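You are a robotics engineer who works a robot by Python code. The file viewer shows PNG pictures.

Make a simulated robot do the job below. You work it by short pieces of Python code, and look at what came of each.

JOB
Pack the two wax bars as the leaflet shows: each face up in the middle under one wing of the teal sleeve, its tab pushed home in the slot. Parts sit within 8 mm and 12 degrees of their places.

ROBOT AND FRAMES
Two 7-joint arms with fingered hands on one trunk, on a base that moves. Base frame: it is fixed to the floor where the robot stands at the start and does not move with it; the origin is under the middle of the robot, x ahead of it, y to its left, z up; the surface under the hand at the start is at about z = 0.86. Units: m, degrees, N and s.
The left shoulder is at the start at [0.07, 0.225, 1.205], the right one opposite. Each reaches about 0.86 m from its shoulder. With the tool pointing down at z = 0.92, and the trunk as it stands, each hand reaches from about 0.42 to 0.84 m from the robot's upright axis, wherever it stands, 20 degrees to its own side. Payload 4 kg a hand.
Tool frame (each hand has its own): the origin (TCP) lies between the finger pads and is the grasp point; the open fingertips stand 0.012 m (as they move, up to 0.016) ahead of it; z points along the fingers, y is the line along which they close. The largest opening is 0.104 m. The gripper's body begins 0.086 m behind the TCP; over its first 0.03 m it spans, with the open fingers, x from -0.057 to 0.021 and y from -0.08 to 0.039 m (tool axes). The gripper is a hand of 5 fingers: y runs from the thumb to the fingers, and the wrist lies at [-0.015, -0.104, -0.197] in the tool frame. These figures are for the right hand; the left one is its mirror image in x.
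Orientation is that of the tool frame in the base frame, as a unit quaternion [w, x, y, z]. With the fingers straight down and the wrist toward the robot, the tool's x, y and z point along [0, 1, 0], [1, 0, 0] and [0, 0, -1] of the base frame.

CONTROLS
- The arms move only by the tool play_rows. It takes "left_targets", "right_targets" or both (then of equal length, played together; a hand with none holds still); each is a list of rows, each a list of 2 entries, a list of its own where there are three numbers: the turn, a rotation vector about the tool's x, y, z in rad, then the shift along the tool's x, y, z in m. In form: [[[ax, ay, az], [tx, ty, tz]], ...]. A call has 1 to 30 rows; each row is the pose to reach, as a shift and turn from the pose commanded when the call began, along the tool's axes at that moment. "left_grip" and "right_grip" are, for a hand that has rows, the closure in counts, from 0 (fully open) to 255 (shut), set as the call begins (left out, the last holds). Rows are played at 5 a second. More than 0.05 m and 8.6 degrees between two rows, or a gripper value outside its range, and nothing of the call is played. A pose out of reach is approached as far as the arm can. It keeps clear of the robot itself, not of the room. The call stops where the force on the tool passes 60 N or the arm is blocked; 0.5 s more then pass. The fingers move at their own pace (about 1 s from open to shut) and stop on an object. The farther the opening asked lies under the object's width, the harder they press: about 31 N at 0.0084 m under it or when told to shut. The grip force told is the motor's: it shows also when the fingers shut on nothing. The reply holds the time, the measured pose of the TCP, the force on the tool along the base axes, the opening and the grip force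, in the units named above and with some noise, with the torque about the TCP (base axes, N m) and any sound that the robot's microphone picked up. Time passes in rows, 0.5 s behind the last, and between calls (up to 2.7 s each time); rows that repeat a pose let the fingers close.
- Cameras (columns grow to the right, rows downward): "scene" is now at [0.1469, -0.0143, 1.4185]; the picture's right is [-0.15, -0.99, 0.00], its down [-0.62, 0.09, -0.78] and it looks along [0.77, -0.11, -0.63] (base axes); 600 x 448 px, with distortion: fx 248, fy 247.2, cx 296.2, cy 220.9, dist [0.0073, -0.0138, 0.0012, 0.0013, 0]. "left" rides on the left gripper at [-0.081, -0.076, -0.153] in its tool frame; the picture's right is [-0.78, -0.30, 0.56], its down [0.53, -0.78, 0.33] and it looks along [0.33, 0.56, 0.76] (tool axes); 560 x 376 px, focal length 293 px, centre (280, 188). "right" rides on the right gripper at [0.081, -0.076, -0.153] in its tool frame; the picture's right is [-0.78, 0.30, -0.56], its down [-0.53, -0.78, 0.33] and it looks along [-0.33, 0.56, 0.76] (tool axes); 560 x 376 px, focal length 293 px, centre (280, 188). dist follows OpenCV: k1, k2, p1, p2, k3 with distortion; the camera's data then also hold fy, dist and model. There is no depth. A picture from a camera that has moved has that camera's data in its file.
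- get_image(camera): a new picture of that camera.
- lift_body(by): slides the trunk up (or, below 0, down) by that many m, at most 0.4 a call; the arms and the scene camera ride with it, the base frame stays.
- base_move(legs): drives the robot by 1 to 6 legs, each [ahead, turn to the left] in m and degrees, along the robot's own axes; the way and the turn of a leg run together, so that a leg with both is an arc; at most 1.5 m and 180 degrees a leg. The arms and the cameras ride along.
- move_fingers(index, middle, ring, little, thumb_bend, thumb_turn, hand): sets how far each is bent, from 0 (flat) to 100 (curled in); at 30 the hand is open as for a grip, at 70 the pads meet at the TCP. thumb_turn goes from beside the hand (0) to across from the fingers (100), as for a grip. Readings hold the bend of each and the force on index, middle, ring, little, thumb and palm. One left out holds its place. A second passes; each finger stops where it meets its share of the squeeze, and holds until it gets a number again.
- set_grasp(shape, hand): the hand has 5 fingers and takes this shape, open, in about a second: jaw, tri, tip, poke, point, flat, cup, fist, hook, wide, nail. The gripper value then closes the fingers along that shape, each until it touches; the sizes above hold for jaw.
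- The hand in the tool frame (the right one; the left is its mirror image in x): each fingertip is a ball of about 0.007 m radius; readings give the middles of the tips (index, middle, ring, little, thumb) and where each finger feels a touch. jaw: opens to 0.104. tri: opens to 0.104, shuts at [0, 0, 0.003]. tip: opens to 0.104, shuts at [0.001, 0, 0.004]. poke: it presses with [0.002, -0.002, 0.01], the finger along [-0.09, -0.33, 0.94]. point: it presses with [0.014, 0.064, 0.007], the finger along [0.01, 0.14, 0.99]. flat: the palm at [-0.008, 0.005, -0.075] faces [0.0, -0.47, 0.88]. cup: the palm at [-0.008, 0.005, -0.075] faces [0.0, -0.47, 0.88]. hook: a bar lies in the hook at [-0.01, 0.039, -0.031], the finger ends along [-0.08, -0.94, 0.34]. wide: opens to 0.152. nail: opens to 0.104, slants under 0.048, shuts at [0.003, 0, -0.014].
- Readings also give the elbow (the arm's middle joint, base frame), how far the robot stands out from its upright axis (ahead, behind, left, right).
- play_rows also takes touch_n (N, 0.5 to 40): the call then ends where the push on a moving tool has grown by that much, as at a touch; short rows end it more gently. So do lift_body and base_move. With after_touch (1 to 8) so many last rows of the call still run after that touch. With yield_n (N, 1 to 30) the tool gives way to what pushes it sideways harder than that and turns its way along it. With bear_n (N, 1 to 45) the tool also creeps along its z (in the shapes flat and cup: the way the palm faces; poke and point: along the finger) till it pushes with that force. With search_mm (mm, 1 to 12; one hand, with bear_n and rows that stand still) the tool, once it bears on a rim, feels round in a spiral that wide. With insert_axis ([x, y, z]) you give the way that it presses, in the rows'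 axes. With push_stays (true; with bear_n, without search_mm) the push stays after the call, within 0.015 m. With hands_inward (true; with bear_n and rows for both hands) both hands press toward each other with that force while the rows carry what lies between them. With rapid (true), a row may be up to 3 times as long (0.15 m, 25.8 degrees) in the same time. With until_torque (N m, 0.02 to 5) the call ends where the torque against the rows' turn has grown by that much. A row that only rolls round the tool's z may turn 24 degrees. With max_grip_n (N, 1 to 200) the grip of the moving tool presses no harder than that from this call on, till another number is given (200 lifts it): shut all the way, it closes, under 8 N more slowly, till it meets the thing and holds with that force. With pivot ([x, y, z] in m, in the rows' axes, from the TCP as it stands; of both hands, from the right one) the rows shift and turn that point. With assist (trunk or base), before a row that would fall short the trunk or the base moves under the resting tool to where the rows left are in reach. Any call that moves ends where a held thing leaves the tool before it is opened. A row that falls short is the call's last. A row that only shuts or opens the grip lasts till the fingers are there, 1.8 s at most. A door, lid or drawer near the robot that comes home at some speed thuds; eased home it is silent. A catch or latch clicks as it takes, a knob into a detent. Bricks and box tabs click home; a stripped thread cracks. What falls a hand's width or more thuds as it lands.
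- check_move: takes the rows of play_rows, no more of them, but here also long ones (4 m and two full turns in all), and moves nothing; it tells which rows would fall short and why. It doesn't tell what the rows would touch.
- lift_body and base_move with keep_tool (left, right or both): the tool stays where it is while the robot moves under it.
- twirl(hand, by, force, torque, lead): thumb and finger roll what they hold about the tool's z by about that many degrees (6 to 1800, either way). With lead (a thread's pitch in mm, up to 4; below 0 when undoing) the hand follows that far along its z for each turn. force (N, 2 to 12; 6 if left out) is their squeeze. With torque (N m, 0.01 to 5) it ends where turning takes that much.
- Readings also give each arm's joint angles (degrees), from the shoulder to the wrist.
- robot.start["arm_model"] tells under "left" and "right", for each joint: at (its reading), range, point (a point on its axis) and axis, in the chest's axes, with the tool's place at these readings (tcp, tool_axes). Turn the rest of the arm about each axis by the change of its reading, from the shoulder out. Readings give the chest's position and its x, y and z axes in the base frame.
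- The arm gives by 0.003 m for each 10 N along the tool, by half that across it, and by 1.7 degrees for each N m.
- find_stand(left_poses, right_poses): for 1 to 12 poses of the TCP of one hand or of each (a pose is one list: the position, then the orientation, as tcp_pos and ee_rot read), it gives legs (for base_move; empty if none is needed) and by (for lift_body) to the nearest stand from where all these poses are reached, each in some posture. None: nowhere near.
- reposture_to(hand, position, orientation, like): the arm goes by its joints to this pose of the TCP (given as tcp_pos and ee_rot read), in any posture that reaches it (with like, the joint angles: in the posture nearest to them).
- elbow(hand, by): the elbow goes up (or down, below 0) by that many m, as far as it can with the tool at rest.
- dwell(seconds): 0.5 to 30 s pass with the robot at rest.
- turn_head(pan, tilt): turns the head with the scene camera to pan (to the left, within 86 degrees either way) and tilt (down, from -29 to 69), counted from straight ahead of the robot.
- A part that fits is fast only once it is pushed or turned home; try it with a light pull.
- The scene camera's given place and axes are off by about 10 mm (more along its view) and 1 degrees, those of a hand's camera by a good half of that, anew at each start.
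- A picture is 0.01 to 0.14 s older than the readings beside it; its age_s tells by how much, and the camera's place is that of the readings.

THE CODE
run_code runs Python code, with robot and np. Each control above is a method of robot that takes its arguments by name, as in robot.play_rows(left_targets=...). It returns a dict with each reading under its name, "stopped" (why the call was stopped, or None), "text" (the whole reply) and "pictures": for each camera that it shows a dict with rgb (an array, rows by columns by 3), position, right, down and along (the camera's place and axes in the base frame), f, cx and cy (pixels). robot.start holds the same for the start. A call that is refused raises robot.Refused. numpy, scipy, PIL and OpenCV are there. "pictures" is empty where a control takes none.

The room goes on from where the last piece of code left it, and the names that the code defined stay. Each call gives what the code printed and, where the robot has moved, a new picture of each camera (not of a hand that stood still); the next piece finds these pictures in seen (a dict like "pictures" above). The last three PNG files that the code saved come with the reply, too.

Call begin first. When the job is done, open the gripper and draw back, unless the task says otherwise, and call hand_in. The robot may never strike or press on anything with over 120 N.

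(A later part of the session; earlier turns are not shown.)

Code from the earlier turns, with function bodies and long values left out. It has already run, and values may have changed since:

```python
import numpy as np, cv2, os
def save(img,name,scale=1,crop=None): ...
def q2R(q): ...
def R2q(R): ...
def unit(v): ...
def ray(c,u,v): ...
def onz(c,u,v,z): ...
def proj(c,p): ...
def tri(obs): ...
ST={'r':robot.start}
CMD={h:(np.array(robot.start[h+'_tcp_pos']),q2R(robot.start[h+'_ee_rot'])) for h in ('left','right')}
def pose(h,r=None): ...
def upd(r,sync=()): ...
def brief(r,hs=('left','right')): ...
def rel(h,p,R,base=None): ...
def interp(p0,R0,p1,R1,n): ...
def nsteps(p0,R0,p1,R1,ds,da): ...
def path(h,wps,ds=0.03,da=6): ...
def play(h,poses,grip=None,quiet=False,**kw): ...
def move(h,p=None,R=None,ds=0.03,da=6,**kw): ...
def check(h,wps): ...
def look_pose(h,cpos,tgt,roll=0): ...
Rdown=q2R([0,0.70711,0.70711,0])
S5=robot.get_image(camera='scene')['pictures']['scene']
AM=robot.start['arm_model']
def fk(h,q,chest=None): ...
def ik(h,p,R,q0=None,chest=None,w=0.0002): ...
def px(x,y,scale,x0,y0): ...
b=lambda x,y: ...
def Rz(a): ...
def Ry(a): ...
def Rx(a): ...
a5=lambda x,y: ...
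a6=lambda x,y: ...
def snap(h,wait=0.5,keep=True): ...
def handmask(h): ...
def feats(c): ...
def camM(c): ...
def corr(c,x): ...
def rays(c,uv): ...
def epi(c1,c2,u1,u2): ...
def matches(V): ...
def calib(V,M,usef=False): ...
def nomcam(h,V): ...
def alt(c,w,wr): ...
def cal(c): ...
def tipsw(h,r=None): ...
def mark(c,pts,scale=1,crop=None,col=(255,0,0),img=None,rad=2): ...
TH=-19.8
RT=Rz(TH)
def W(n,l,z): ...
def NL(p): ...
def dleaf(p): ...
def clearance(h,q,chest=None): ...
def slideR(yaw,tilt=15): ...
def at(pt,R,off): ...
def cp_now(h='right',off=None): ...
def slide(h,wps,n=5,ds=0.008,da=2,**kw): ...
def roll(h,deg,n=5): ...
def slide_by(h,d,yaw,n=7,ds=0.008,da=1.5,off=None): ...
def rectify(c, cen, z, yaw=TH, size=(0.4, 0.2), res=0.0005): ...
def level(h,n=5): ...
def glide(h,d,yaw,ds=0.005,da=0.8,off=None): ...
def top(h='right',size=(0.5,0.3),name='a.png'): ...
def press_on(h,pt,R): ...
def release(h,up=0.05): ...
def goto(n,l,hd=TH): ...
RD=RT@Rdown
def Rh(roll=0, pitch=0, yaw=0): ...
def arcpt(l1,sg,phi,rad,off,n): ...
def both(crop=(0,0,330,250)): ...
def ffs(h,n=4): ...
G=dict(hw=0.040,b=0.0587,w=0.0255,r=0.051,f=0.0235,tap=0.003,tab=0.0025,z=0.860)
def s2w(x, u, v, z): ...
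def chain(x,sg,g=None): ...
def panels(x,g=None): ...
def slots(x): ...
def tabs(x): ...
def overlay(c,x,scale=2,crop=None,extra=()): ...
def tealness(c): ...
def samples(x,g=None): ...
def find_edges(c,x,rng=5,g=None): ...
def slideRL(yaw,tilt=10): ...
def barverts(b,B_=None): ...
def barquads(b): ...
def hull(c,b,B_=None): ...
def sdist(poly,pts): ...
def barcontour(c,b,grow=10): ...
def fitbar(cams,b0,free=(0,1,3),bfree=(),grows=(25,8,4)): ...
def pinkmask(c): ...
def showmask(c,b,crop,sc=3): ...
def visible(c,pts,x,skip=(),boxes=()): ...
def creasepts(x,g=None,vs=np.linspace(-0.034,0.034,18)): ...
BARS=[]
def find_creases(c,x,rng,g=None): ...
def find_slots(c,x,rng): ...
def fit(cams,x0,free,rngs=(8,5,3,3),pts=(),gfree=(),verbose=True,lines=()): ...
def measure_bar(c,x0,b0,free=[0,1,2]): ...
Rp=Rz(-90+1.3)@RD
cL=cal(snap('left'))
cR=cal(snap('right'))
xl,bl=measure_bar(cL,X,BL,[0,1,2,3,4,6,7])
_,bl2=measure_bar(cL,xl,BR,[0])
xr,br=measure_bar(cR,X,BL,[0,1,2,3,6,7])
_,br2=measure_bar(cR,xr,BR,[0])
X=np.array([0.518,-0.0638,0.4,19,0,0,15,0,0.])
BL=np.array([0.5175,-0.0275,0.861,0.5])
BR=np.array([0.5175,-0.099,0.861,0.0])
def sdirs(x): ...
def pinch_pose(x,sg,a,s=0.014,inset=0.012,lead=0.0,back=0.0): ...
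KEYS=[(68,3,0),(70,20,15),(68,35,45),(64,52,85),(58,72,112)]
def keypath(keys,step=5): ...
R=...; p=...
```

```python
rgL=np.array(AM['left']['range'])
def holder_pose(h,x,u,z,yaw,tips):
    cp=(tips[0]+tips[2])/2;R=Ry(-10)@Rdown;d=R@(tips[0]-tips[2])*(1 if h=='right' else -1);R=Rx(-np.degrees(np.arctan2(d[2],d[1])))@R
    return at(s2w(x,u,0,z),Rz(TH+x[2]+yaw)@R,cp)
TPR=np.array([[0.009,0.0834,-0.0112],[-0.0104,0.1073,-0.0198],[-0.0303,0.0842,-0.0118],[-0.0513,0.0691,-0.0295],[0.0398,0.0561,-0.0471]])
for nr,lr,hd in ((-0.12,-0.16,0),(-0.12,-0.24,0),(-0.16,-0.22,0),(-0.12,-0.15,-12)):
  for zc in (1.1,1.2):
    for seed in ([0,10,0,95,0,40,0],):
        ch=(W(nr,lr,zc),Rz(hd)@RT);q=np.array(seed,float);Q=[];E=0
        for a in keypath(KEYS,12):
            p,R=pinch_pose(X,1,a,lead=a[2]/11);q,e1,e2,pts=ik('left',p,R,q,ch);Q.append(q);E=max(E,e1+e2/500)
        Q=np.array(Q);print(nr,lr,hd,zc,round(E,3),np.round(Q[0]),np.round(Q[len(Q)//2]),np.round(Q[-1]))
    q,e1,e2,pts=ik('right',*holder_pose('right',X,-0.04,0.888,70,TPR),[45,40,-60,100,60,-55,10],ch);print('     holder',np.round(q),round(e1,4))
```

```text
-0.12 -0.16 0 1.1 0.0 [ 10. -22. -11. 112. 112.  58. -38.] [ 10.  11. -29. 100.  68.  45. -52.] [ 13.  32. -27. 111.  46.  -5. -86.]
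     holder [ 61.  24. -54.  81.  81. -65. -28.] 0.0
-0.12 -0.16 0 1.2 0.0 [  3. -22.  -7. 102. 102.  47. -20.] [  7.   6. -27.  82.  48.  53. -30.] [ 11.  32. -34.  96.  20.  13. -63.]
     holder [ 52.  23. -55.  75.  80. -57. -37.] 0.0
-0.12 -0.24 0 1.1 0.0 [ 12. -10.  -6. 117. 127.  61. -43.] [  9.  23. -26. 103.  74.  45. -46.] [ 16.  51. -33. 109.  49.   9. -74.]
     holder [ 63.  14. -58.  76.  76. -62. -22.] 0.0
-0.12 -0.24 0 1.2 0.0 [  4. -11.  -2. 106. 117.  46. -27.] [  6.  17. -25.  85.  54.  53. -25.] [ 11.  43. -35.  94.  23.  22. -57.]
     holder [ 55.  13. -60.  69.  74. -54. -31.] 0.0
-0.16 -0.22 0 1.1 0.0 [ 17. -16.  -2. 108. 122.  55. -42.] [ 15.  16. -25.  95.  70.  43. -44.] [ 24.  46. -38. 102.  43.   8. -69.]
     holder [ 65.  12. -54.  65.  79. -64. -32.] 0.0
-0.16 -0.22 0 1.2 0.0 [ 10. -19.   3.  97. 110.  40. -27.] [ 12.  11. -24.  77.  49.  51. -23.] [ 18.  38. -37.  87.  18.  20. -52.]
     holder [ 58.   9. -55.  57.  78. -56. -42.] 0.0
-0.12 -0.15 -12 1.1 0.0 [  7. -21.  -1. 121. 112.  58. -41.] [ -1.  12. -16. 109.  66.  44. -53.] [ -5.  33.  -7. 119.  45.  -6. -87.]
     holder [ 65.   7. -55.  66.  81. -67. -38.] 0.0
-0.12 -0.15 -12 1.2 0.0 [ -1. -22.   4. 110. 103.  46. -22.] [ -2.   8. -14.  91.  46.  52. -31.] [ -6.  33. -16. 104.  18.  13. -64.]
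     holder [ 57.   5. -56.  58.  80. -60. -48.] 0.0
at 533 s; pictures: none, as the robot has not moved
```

```python
S=robot.get_image(camera='scene')['pictures']['scene']
for nm,(u,v),z in (('cab foot',(455,236),0.0),('cab foot2',(500,325),0.0),('cab foot3',(550,410),0.0)): print(nm,NL(onz(S,u,v,z)))
print(ST['r']['stands out'],NL(ST['r']['right_elbow']))
for nm,(u,v),z in (('counter edge',(955/2,385/2),0.9),('counter edge',(1150/2,560/2),0.9),('floor',(752/2,435/2),0.0),('floor',(830/2,520/2),0.0)): print(nm,NL(onz(S5,u,v,z)))
```

```text
cab foot [ 1.3996 -1.2518  0.    ]
cab foot2 [ 0.7409 -1.2012  0.    ]
cab foot3 [ 0.3475 -1.2156  0.    ]
[0.572, 0.27, 0.486, 0.566] [ 0.3059 -0.5627  1.1556]
counter edge [ 0.6484 -1.0226  0.9   ]
counter edge [ 0.2181 -0.9549  0.9   ]
floor [ 1.3905 -1.2425 -0.    ]
floor [ 0.8851 -1.2604  0.    ]
at 533 s; pictures: none, as the robot has not moved
```

```python
r=move('left',W(0.53,0.08,1.04),Rz(-50)@RD,ds=0.02,quiet=True)
r=move('right',W(0.56,-0.20,1.04),Rz(55)@RD,ds=0.02,quiet=True)
r=goto(-0.11,-0.235)
r=upd(robot.turn_head(pan=12,tilt=45))
r=upd(robot.set_grasp(shape='flat',hand='right'))
r=upd(robot.move_fingers(index=12,middle=0,ring=12,little=10,hand='right'))
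r=upd(robot.set_grasp(shape='point',hand='left'))
r=upd(robot.dwell(seconds=0.5));TPR=np.array(r['right_fingertips']);IL=np.array(r['left_fingertips'][0]);print(TPR,IL)
wpsR=[holder_pose('right',X,-0.10,0.98,65,TPR),holder_pose('right',X,-0.04,0.93,70,TPR),holder_pose('right',X,-0.04,0.888,70,TPR)]
print(check('right',wpsR))
r=play('right',path('right',wpsR[:2],ds=0.02,da=4))
r=move('left',*at(W(0.45,0.13,0.98),Rh(0,70,-40),IL),ds=0.02,da=4)
cR=cal(snap('right'));cL=cal(snap('left'))
xr=fit([cR],X,[0,1,2,3]);xl=fit([cL],X,[0,1,2,3,6])
save(np.hstack([overlay(cL,xl,1.6,None,barquads(BL)+barquads(BR)),overlay(cR,xr,1.6,None,barquads(BL)+barquads(BR))]),'a.png')
```

```text
[[0, np.float64(48.41882535191729)], [np.float64(-0.22765785510312775), 0], [0, np.float64(-48.01882535191726)]]
t 542.1 stopped: None
  left p [0.3206, -0.2163, 1.0403] q [0.002, 0.986, 0.169, -0.001] F [0.4, -0.8, 0.8] w 0.0636 g 0.0 ff [0.0, 0.0, 0.1, 0.0, 0.0, 0.1]
  right p [0.2542, -0.4896, 1.0415] q [0.001, 0.462, 0.887, 0.003] F [0.1, -0.5, -1.2] w 0.0634 g 0.1 ff [0.1, 0.0, 0.0, 0.1, 0.0, 0.0]
[-0.1846, -0.1839, -20.5] [ -0.1114  -0.2356 -20.5   ]
[[ 0.0094  0.0833 -0.0108]
 [-0.0109  0.1093 -0.0232]
 [-0.0301  0.0845 -0.0121]
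 [-0.0519  0.0703 -0.0302]
 [ 0.0402  0.0553 -0.0467]] [-0.0131  0.0629 -0.0001]
every row is in reach
right fingertips at the last pose, as now bent (base frame): [[0.437, -0.262, 0.888], [0.467, -0.256, 0.903], [0.467, -0.286, 0.888], [0.474, -0.313, 0.902], [0.392, -0.267, 0.919]]
t 550.8 stopped: None
  right p [0.3932, -0.33, 0.9042] q [0.013, 0.336, 0.938, 0.088] F [-0.6, -0.6, -0.7] w 0.0392 g 0.1 ff [0.1, 0.1, 0.1, 0.0, 0.1, 0.0]
t 554.4 stopped: None
  left p [0.4492, 0.0265, 0.9569] q [0.168, 0.951, 0.256, 0.046] F [0.8, 0.0, -0.7] w 0.0957 g 0.0 ff [0.0, 0.1, 0.0, 0.1, 0.0, 0.0]
fit [ 0.5191 -0.0654] [ 0.4 17.8  0.   0.  15.   0.   0. ] n [(109, 10, 0)] med 0.49 {}
fit [ 0.5194 -0.0632] [ 0.8 18.7  0.   0.  14.6  0.   0. ] n [(89, 9, 0)] med 0.27 {}
at 555 s; pictures: scene, right, left, a.png
```

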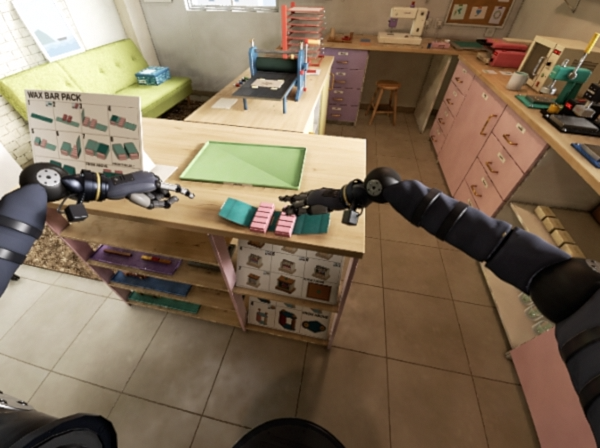

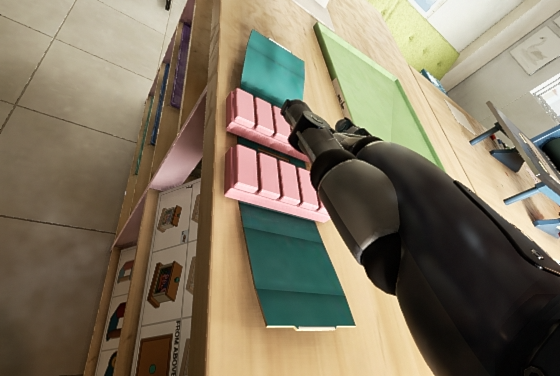

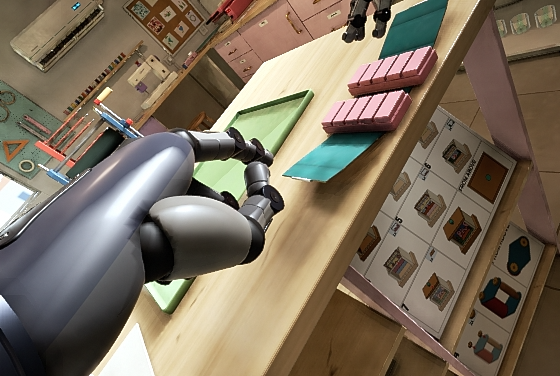

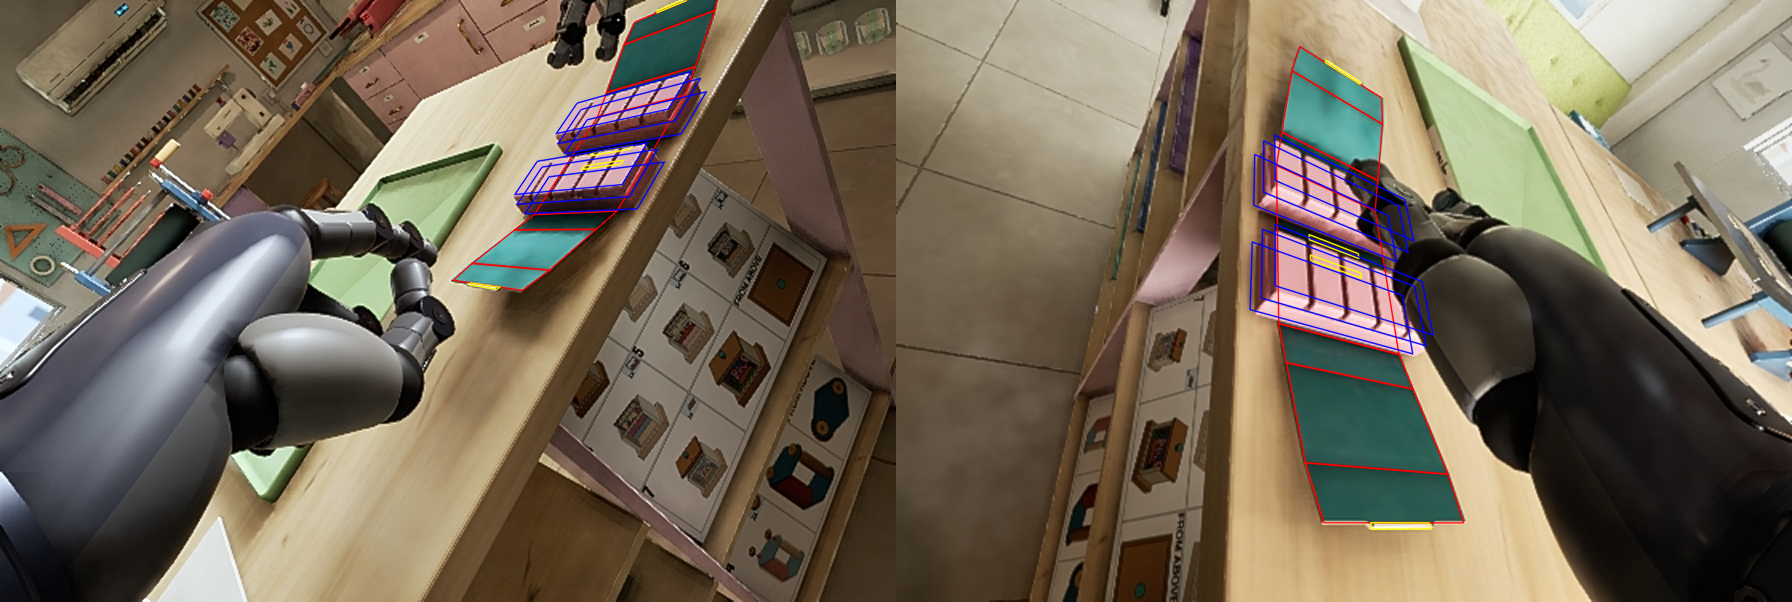

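```python
X[:3]=(0.519,-0.0643,0.6);X[3]=18.5
def hold_on(h,u,ztop,yaw,tips,N=8):
    r=play(h,[CMD[h]],max_grip_n=N,quiet=True)
    r=move(h,*holder_pose(h,X,u,ztop+0.016,yaw,tips),ds=0.008,quiet=True)
    r=move(h,*holder_pose(h,X,u,ztop-0.003,yaw,tips),ds=0.002,touch_n=2.0,quiet=True)
    r=upd(robot.move_fingers(index=18,ring=18,hand=h))
    p,R=CMD[h];r=move(h,p+[0,0,-0.002],R);print(r[h+'_bend'],[NL(t_) for t_ in tipsw(h)[[0,2]]])
hold_on('right',-0.040,0.882,70,TPR,N=12)
r=upd(robot.set_grasp(shape='flat',hand='left'))
r=upd(robot.move_fingers(index=26,middle=97,ring=97,little=96,hand='left'));r=upd(robot.dwell(seconds=0.5))
TL=np.array(r['left_fingertips']);IL=TL[0];print(TL)
Rl=Rh(0,35,-15)
print((Rl@(TL-IL).T).T@RT)
def pushpt(x,sg,phi,rad=0.072,off=0.011,inset=0.010):
    a=np.radians(phi);return s2w(x,sg*(G['b']+rad*np.cos(a)+off*np.sin(a)),-G['hw']+inset,G['z']+rad*np.sin(a)-off*np.cos(a))
wps=[at(pushpt(X,1,19,inset=-0.04)+[0,0,0.04],Rh(0,50,-25),IL),at(pushpt(X,1,19,inset=-0.035),Rl,IL)]
print(check('left',wps+[at(pushpt(X,1,a),Rl,IL) for a in (19,40,60,88)]))
```

```text
t 561.2 stopped: None
  right p [0.3933, -0.327, 0.8637] q [0.018, 0.335, 0.937, 0.096] F [2.0, 1.7, 8.2] w 0.0407 g 3.4 ff [2.8, 0.1, 4.6, 0.0, 0.1, 0.0]
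   >> right_touch: [[0.007, 0.077, -0.0011], -, [-0.0299, 0.0779, -0.0026], -, -]
[15.0, 0.0, 16.0, 9.0, 33.0, 6.0] [array([ 0.4993, -0.1007,  0.886 ]), array([ 0.5344, -0.1135,  0.8854])]
[[-0.007   0.0674 -0.0008]
 [ 0.0124  0.0609  0.0088]
 [ 0.0337  0.052   0.0008]
 [ 0.0598  0.0374 -0.0127]
 [-0.0401  0.0558 -0.0475]]
[[ 0.      0.      0.    ]
 [ 0.009   0.0177 -0.0108]
 [ 0.0033  0.0413 -0.0135]
 [-0.0087  0.0715 -0.0177]
 [-0.0519 -0.0203  0.0173]]
every row is in reach
left fingertips at the last pose, as now bent (base frame): [[0.461, -0.158, 0.931], [0.475, -0.145, 0.921], [0.478, -0.121, 0.918], [0.476, -0.089, 0.914], [0.406, -0.16, 0.948]]
at 564 s; pictures: scene, right, left
```

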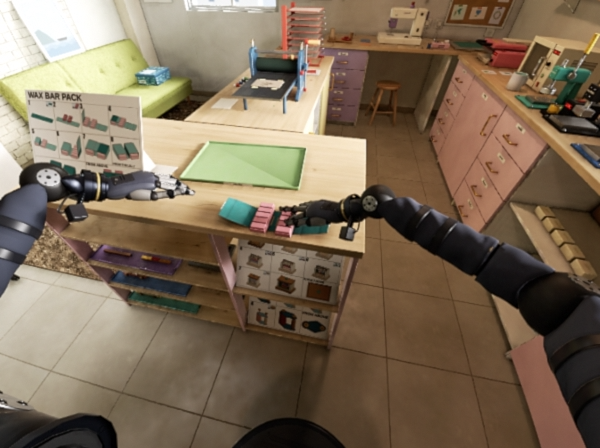

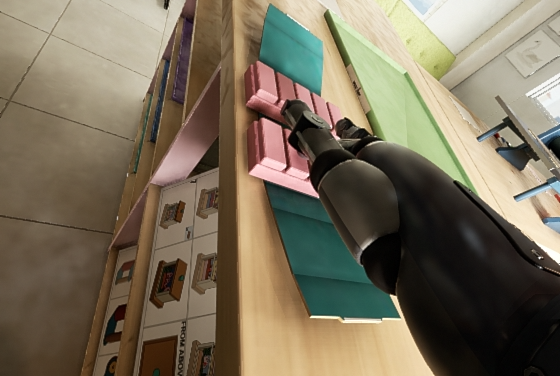

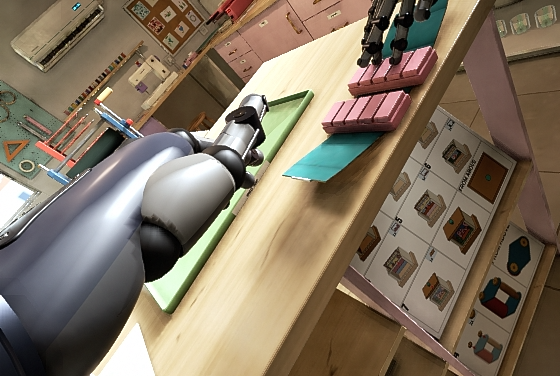

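```python
r=upd(robot.dwell(seconds=1.0));print(r['left_bend'],r['left_finger forces'],r['left_fingertips'])
r=play('left',[CMD['left']],max_grip_n=200,quiet=True)
r=upd(robot.move_fingers(middle=97,ring=97,little=96,hand='left'));r=upd(robot.dwell(seconds=1.0));print(r['left_bend'],r['left_finger forces'],r['left_fingertips'],r['right_finger forces'])
```

```text
[26.0, 49.0, 57.0, 61.0, 76.0, 25.0] [0.0, 0.0, 0.1, 0.0, 0.0, 0.0] [[-0.0072, 0.0655, 0.0002], [0.0104, 0.0304, 0.0101], [0.03, 0.0236, 0.0009], [0.0535, 0.0164, -0.0135], [-0.0401, 0.0558, -0.0475]]
[26.0, 96.0, 97.0, 96.0, 33.0, 38.0] [0.1, 0.0, 0.0, 0.1, 0.0, 0.1] [[-0.0072, 0.0655, 0.0002], [0.0095, -0.0124, -0.0504], [0.0242, -0.0112, -0.0584], [0.0385, -0.014, -0.0609], [-0.0401, 0.0558, -0.0475]] [2.6, 0.1, 4.5, 0.0, 0.1, 0.0]
at 568 s; pictures: scene
```

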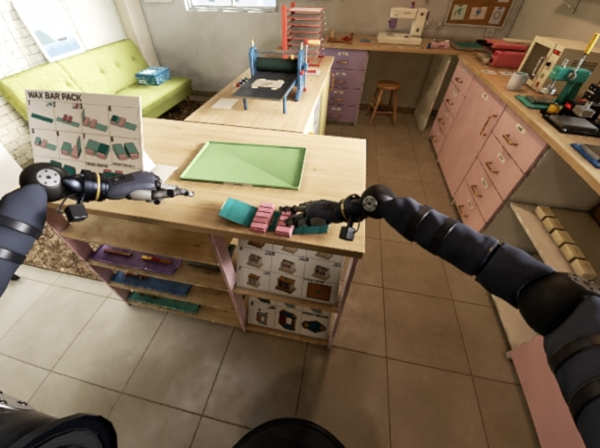

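```python
TL=np.array(ST['r']['left_fingertips']);IL=TL[0];print((Rl@(TL-IL).T).T@RT)
wps=[at(pushpt(X,1,19,inset=-0.04)+[0,0,0.04],Rh(0,50,-25),IL),at(pushpt(X,1,19,inset=-0.025),Rl,IL)]
r=play('left',path('left',wps,ds=0.012,da=3));print(r['left_joint angles'],NL(tipsw('left')[0]))
cR=cal(snap('right',keep=False));cL=cal(snap('left'))
xl=fit([cL],X,[0,1,2,3]);xr=fit([cR],X,[0,1,2,3])
save(np.hstack([overlay(cL,xl,3,(200,50,500,300),barquads(BL)),mark(cR,tipsw('left')[:1],3,(150,0,450,250),img=overlay(cR,xr,3,(150,0,450,250),barquads(BL)))]),'a.png')
```

```text
[[ 0.      0.      0.    ]
 [-0.0789  0.0384 -0.0348]
 [-0.0807  0.0541 -0.0292]
 [-0.0806  0.0689 -0.0301]
 [-0.0516 -0.0202  0.0194]]
t 572.0 stopped: None
  left p [0.4206, -0.0628, 0.8197] q [0.41, 0.786, 0.409, 0.215] F [-0.5, 0.1, 0.0] w 0.0433 g 0.1 ff [0.0, 0.1, 0.0, 0.1, 0.0, 0.0]
   >> right_touch: [[0.0077, 0.0765, -0.0017], -, [-0.0304, 0.077, -0.0027], -, -]
[-12.3, 10.7, 21.1, 99.3, 106.2, -32.8, -91.0] [0.4514 0.0665 0.8733]
fit [ 0.5195 -0.0638] [-0.2 18.5  0.   0.  15.   0.   0. ] n [(21, 0, 0)] med 0.19 {}
fit [ 0.5163 -0.0651] [-0.  17.9  0.   0.  15.   0.   0. ] n [(84, 8, 0)] med 0.39 {}
at 573 s; pictures: scene, left, a.png
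```

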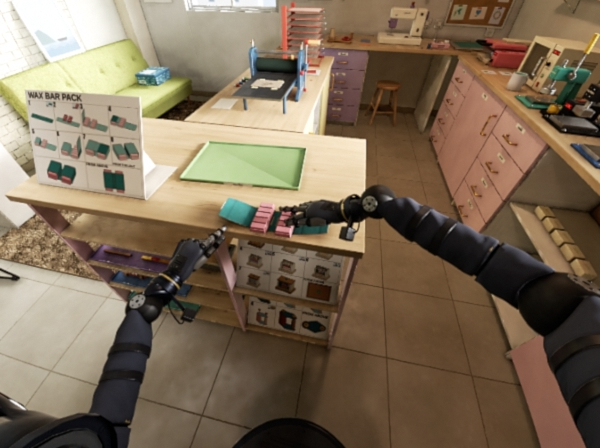

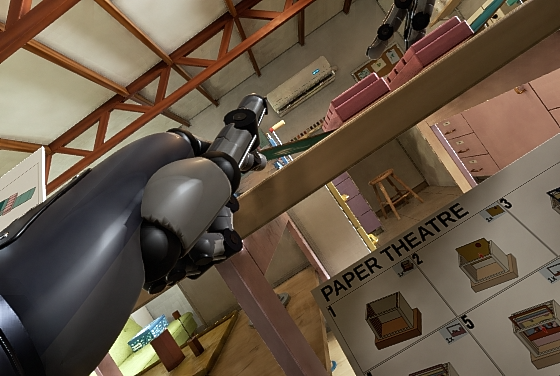

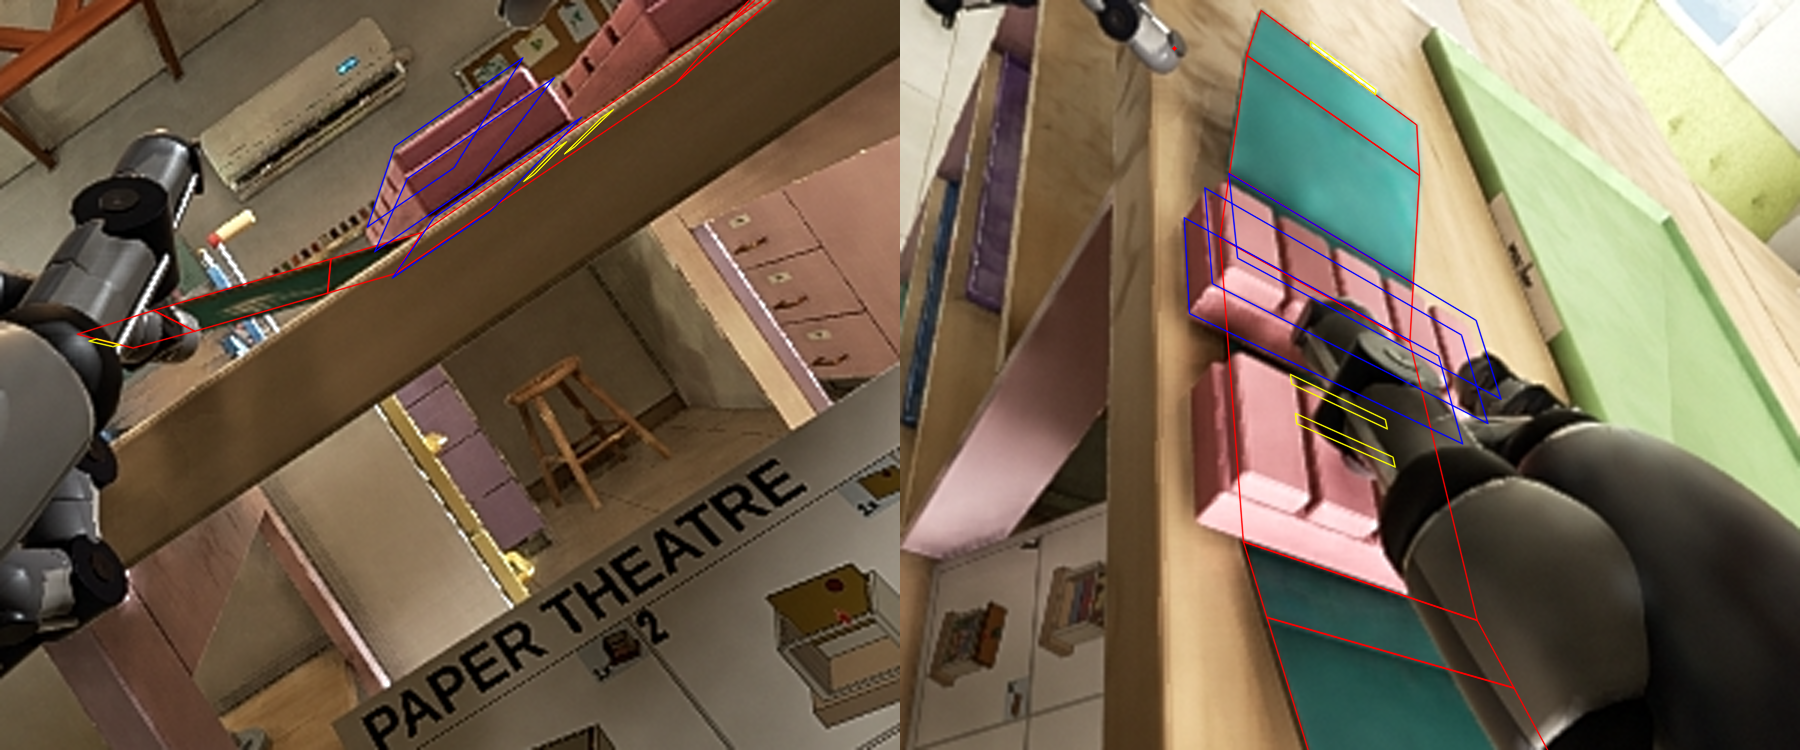

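```python
X[:3]=(0.518,-0.0645,0.3)
r=move('left',*at(s2w(X,0.136,-G['hw']-0.02,0.870),Rl,IL),ds=0.004,touch_n=3,quiet=True);print(r['stopped'])
r=move('left',*at(s2w(X,0.136,-G['hw']+0.009,0.870),Rl,IL),ds=0.004,touch_n=3)
if not r['stopped']:
    r=play('left',[at(s2w(X,0.134,-G['hw']+0.009,0.875),Rl,IL)]+[at(pushpt(X,1,a,inset=0.010+0.006*(a-24)/31),Rl,IL) for a in np.linspace(24,55,11)])
    cR=cal(snap('right',keep=False));cL=cal(snap('left',keep=False))
    x=X.copy();x[3:5]=(50,8);x=fit([cR,cL],x,[0,1,2,3,4,5])
    save(np.hstack([overlay(cL,x,3,(200,50,500,300),barquads(BL)),overlay(cR,x,3,(150,0,450,250),barquads(BL))]),'a.png')
```

```text
None
t 576.1 stopped: None
  left p [0.4535, -0.0696, 0.8157] q [0.411, 0.786, 0.409, 0.215] F [0.6, -0.3, 0.5] w 0.0433 g 0.1 ff [0.1, 0.1, 0.1, 0.1, 0.1, 0.0]
   >> right_touch: [[0.0062, 0.0767, -0.0017], -, [-0.0301, 0.0782, -0.0023], -, -]
t 579.0 stopped: None
  left p [0.4503, -0.0978, 0.8598] q [0.409, 0.786, 0.41, 0.215] F [-0.8, 1.5, 0.9] w 0.0428 g 0.1 ff [0.4, 0.0, 0.0, 0.0, 0.0, 0.0]
   >> left_touch: [[-0.0121, 0.071, -0.0043], -, -, -, -]
   >> right_touch: [[0.0074, 0.0767, -0.0016], -, [-0.031, 0.0783, -0.0033], -, -]
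fit [ 0.5169 -0.0651] [-0.4 37.3 22.2 -9.2 15.   0.   0. ] n [(74, 8, 0), (25, 2, 0)] med 0.51 {}
at 581 s; pictures: scene, left, a.png
```

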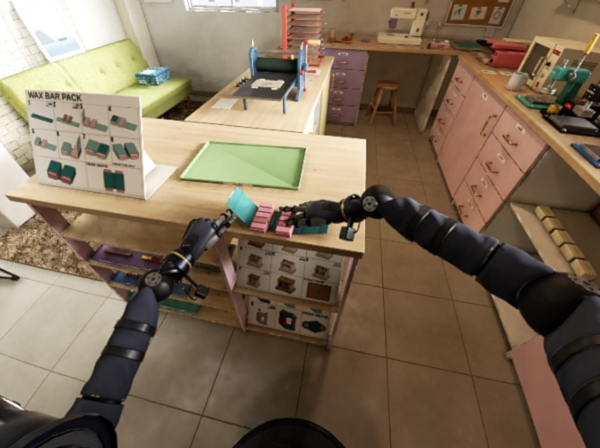

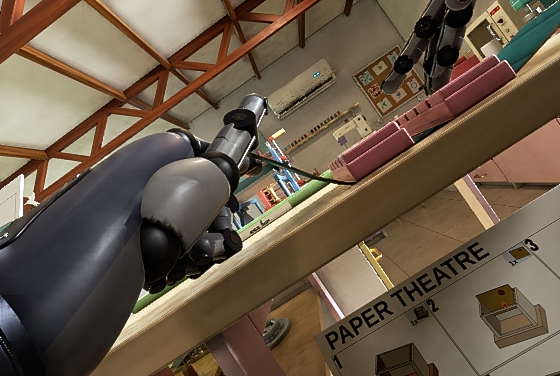

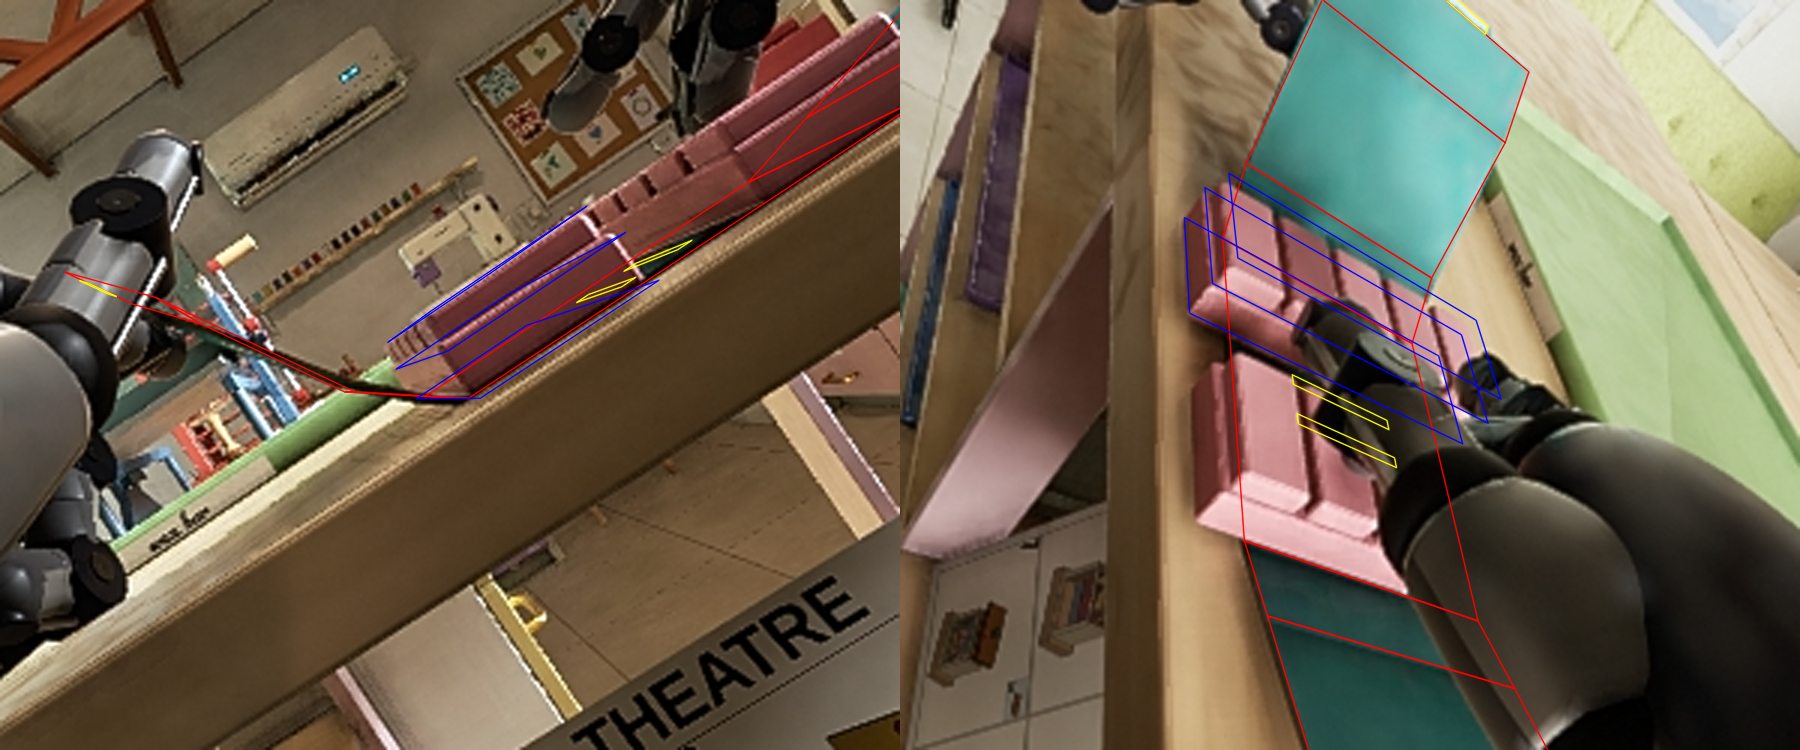

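```python
r=play('left',[at(pushpt(X,1,a,inset=0.016),Rl,IL) for a in np.linspace(58,92,12)])
cR=cal(snap('right',keep=False));cL=cal(snap('left',keep=False))
x=X.copy();x[3:6]=(80,15,0);x=fit([cR,cL],x,[0,1,2,3,4,5])
im1=np.hstack([overlay(cL,x,3,(200,50,500,300),barquads(BL)),overlay(cR,x,3,(150,0,450,250),barquads(BL))])
r=play('left',[at(pushpt(X,1,a,inset=0.016),Rl,IL) for a in np.linspace(88,48,11)])
cR=cal(snap('right',keep=False));cL=cal(snap('left',keep=False))
x=X.copy();x[3:6]=(62,5,0);x=fit([cR,cL],x,[0,1,2,3,4,5])
im2=np.hstack([overlay(cL,x,3,(200,50,500,300),barquads(BL)),overlay(cR,x,3,(150,0,450,250),barquads(BL))])
save(np.vstack([im1,im2]),'a.png')
```

```text
t 583.4 stopped: None
  left p [0.4374, -0.1368, 0.8793] q [0.41, 0.786, 0.41, 0.215] F [0.7, 0.4, -0.1] w 0.0447 g 0.1 ff [0.4, 0.0, 0.1, 0.0, 0.1, 0.1]
   >> left_touch: [[-0.0125, 0.0606, 0.004], -, -, -, -]
   >> right_touch: [[0.0075, 0.0768, -0.0024], -, [-0.0303, 0.0771, -0.0027], -, -]
fit [ 0.5179 -0.0652] [-0.8 80.2  9.7 21.9 15.   0.   0. ] n [(81, 7, 0), (69, 5, 0)] med 1.0 {}
t 588.0 stopped: None
  left p [0.4522, -0.093, 0.8533] q [0.411, 0.786, 0.409, 0.215] F [-0.2, 0.3, -0.3] w 0.045 g 0.1 ff [0.1, 0.0, 0.1, 0.0, 0.0, 0.0]
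   >> right_touch: [[0.0077, 0.0772, -0.0027], -, [-0.0302, 0.0768, -0.003], -, -]
fit [ 0.5168 -0.0652] [-0.4 56.2  3.8 -4.6 15.   0.   0. ] n [(75, 7, 0), (59, 4, 0)] med 0.64 {}
at 589 s; pictures: scene, left, a.png
```

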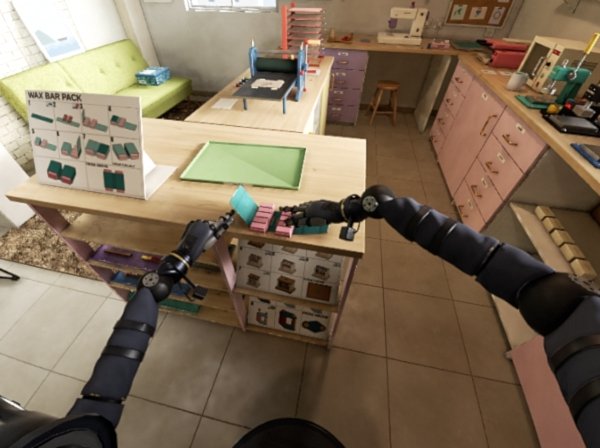

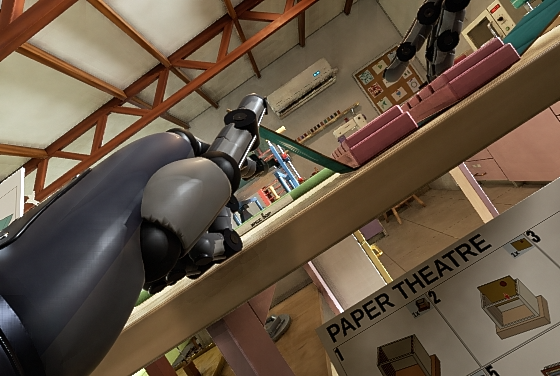

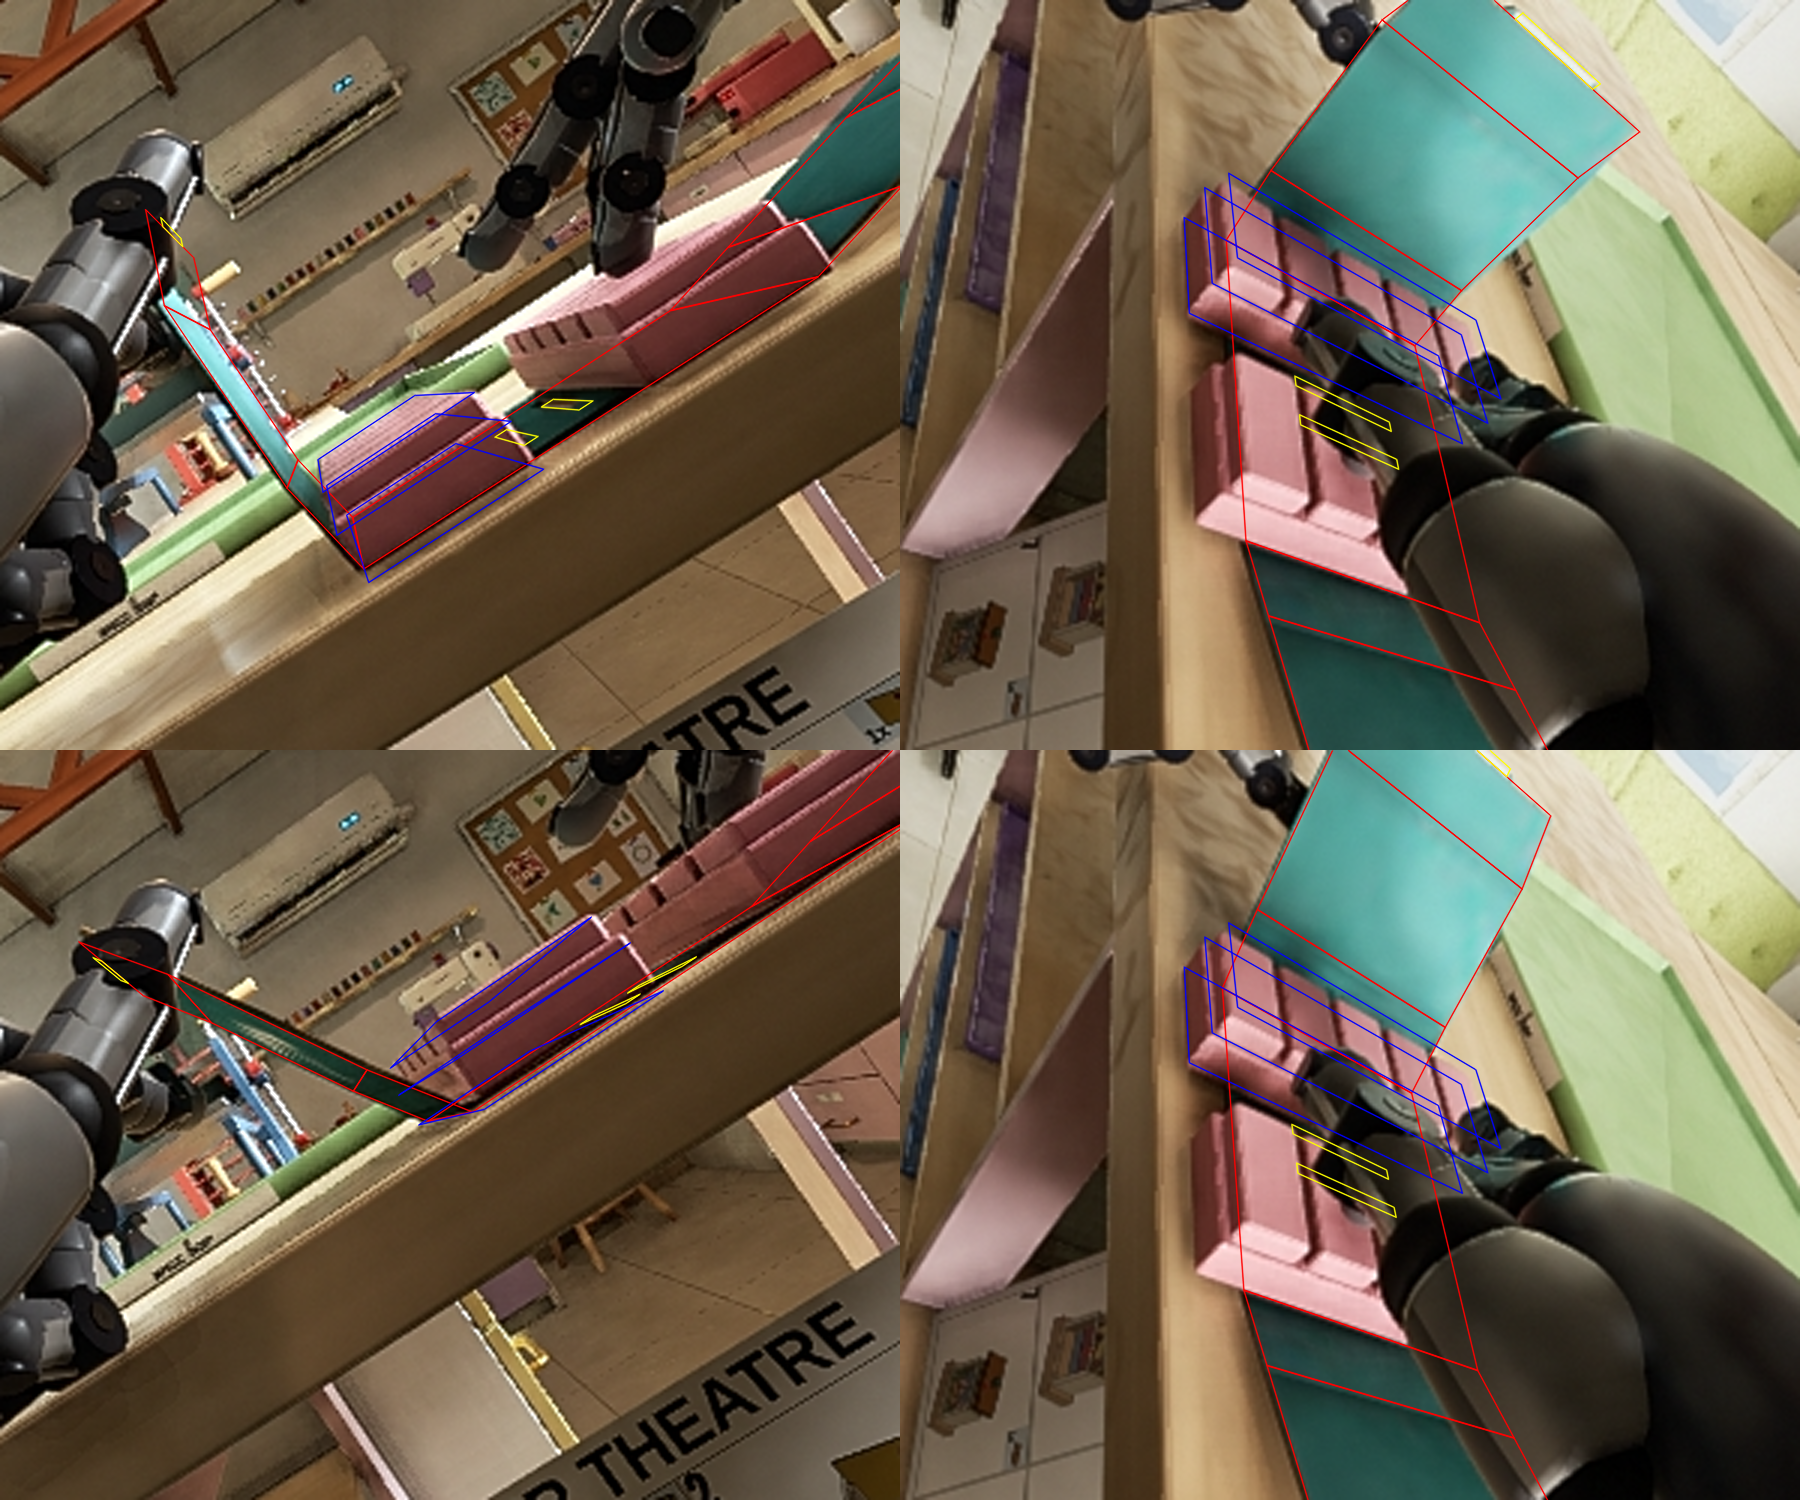

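```python
X[3:6]=(57,2,0)
p,R=CMD['left'];r=move('left',p+W(-0.09,0.02,0.04),R,ds=0.012,quiet=True)
r=upd(robot.set_grasp(shape='tip',hand='left'))
r=play('left',[CMD['left']]*3,grip=185);print(r['left_fingertips'],r['left_joint angles'])
KEYS=[(57,2,0),(62,20,15),(64,35,45),(62,52,85),(56,74,112)]
p,R=pinch_pose(X,1,KEYS[0],back=0.09)
qd,e1,e2,pts=ik('left',p,R,[4,-5,-2,106,117,46,-27]);print(np.round(qd),e1,e2,NL(pts[3]),NL(pts[5]),NL(p))
q0=np.array(r['left_joint angles'])
for t_ in np.linspace(0,1,6): print(NL(fk('left',q0+(qd-q0)*t_)[0]))
print(check('left',[(p,R)]+[pinch_pose(X,1,a,lead=a[2]/11) for a in keypath(KEYS,25)]))
```

```text
t 594.7 stopped: None
  left p [0.3758, -0.0427, 0.8907] q [0.411, 0.786, 0.409, 0.215] F [-0.5, -0.1, -0.3] w 0.028 g 0.0 ff [0.0, 0.0, 0.1, 0.1, 0.0, 0.1]
   >> right_touch: [[0.0067, 0.077, -0.0016], -, [-0.028, 0.078, -0.0027], -, -]
[[0.0004, 0.0206, 0.0051], [0.0081, -0.0037, -0.0474], [0.0248, -0.0072, -0.0548], [0.0363, -0.0087, -0.0605], [0.0006, -0.0222, 0.0026]] [-25.2, 20.8, 20.9, 117.4, 103.4, -22.6, -74.5]
[-12.  -8.  -4. 129. 132.  55. -30.] 3.3333739653603003e-06 0.0015894941715209926 [-0.0868 -0.0611  0.8544] [ 0.1978 -0.0567  0.9787] [0.3944 0.0416 0.9377]
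[0.3674 0.0866 0.8913]
[0.3869 0.0777 0.927 ]
[0.3973 0.0772 0.9509]
[0.4007 0.0768 0.9592]
[0.3994 0.0672 0.9529]
[0.3944 0.0416 0.9377]
every row is in reach
left fingertips at the last pose, as now bent (base frame): [[0.442, -0.215, 0.914], [0.403, -0.173, 0.914], [0.398, -0.163, 0.929], [0.394, -0.157, 0.94], [0.455, -0.176, 0.901]]
at 595 s; pictures: scene, left
```

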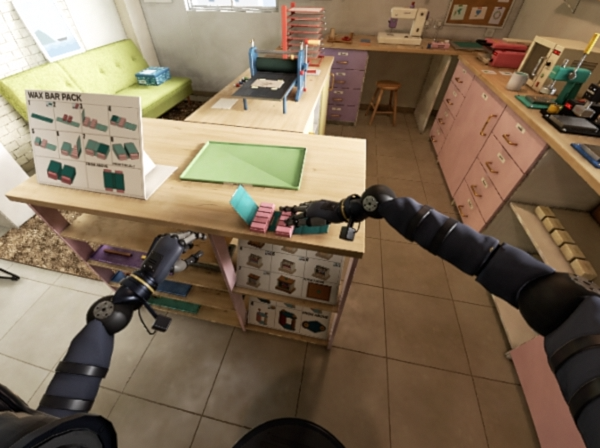

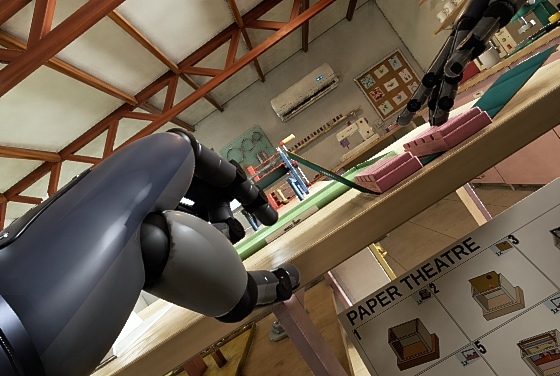

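```python
try:
    r=upd(robot.reposture_to(hand='left',position=p.tolist(),orientation=R2q(R),like=qd.tolist()));CMD['left']=(p,R);brief(r);print(r['left_joint angles'],NL(r['left_elbow']))
    print(check('left',[pinch_pose(X,1,a,lead=a[2]/11) for a in keypath(KEYS,20)]))
    r=move('left',*pinch_pose(X,1,KEYS[0],back=0.04),ds=0.01)
    cR=cal(snap('right',keep=False));cL=cal(snap('left'))
    xl=fit([cL],X,[0,1,2,3,4,5]);xb=fit([cL,cR],X,[0,1,2,3,4,5])
    save(np.hstack([overlay(cL,xl,3,(200,50,500,330),barquads(BL)),mark(cR,tipsw('left')[[0,4]],3,(150,0,450,280),img=overlay(cR,xb,3,(150,0,450,280),barquads(BL)))]),'a.png')
except robot.Refused as e: print(e)
```

```text
t 597.4 stopped: None
  left p [0.3853, -0.0952, 0.9376] q [0.64, -0.071, 0.704, -0.3] F [0.0, -0.3, -0.2] w 0.0281 g 0.1 ff [0.0, 0.0, 0.0, 0.1, 0.1, 0.0]
  right p [0.3942, -0.3276, 0.8657] q [0.018, 0.335, 0.937, 0.097] F [0.8, 0.3, 6.2] w 0.0407 g 3.6 ff [2.7, 0.1, 4.7, 0.1, 0.0, 0.0]
   >> right_touch: [[0.0078, 0.0768, -0.002], -, [-0.0302, 0.0759, -0.0029], -, -]
[-9.8, 7.2, -12.8, 129.1, 132.5, 67.2, -16.5] [-0.0728  0.0246  0.8506]
left hand would fall short: row 12 (row 12: the arm would meet the robot's body; short by 0.001 m and 118.0 degrees; another posture of the arm reaches the last pose; with assist the robot looks for a place from which the rows are in reach)
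left fingertips at the last pose, as now bent (base frame): [[0.443, -0.214, 0.916], [0.403, -0.172, 0.916], [0.398, -0.162, 0.931], [0.394, -0.156, 0.941], [0.455, -0.175, 0.903]]
t 598.9 stopped: None
  left p [0.4317, -0.1105, 0.939] q [0.64, -0.071, 0.704, -0.3] F [0.5, 0.2, 0.0] w 0.0281 g 0.1 ff [0.0, 0.0, 0.0, 0.0, 0.1, 0.0]
   >> right_touch: [[0.0075, 0.0768, -0.0019], -, [-0.03, 0.0768, -0.002], -, -]
fit [ 0.5199 -0.0629] [-0.9 56.8  4.1 -3.  15.   0.   0. ] n [(38, 1, 0)] med 0.19 {}
fit [ 0.5188 -0.0645] [ 0.  55.9  5.8 -7.7 15.   0.   0. ] n [(37, 0, 0), (79, 7, 0)] med 0.46 {}
at 600 s; pictures: scene, left, a.png
```

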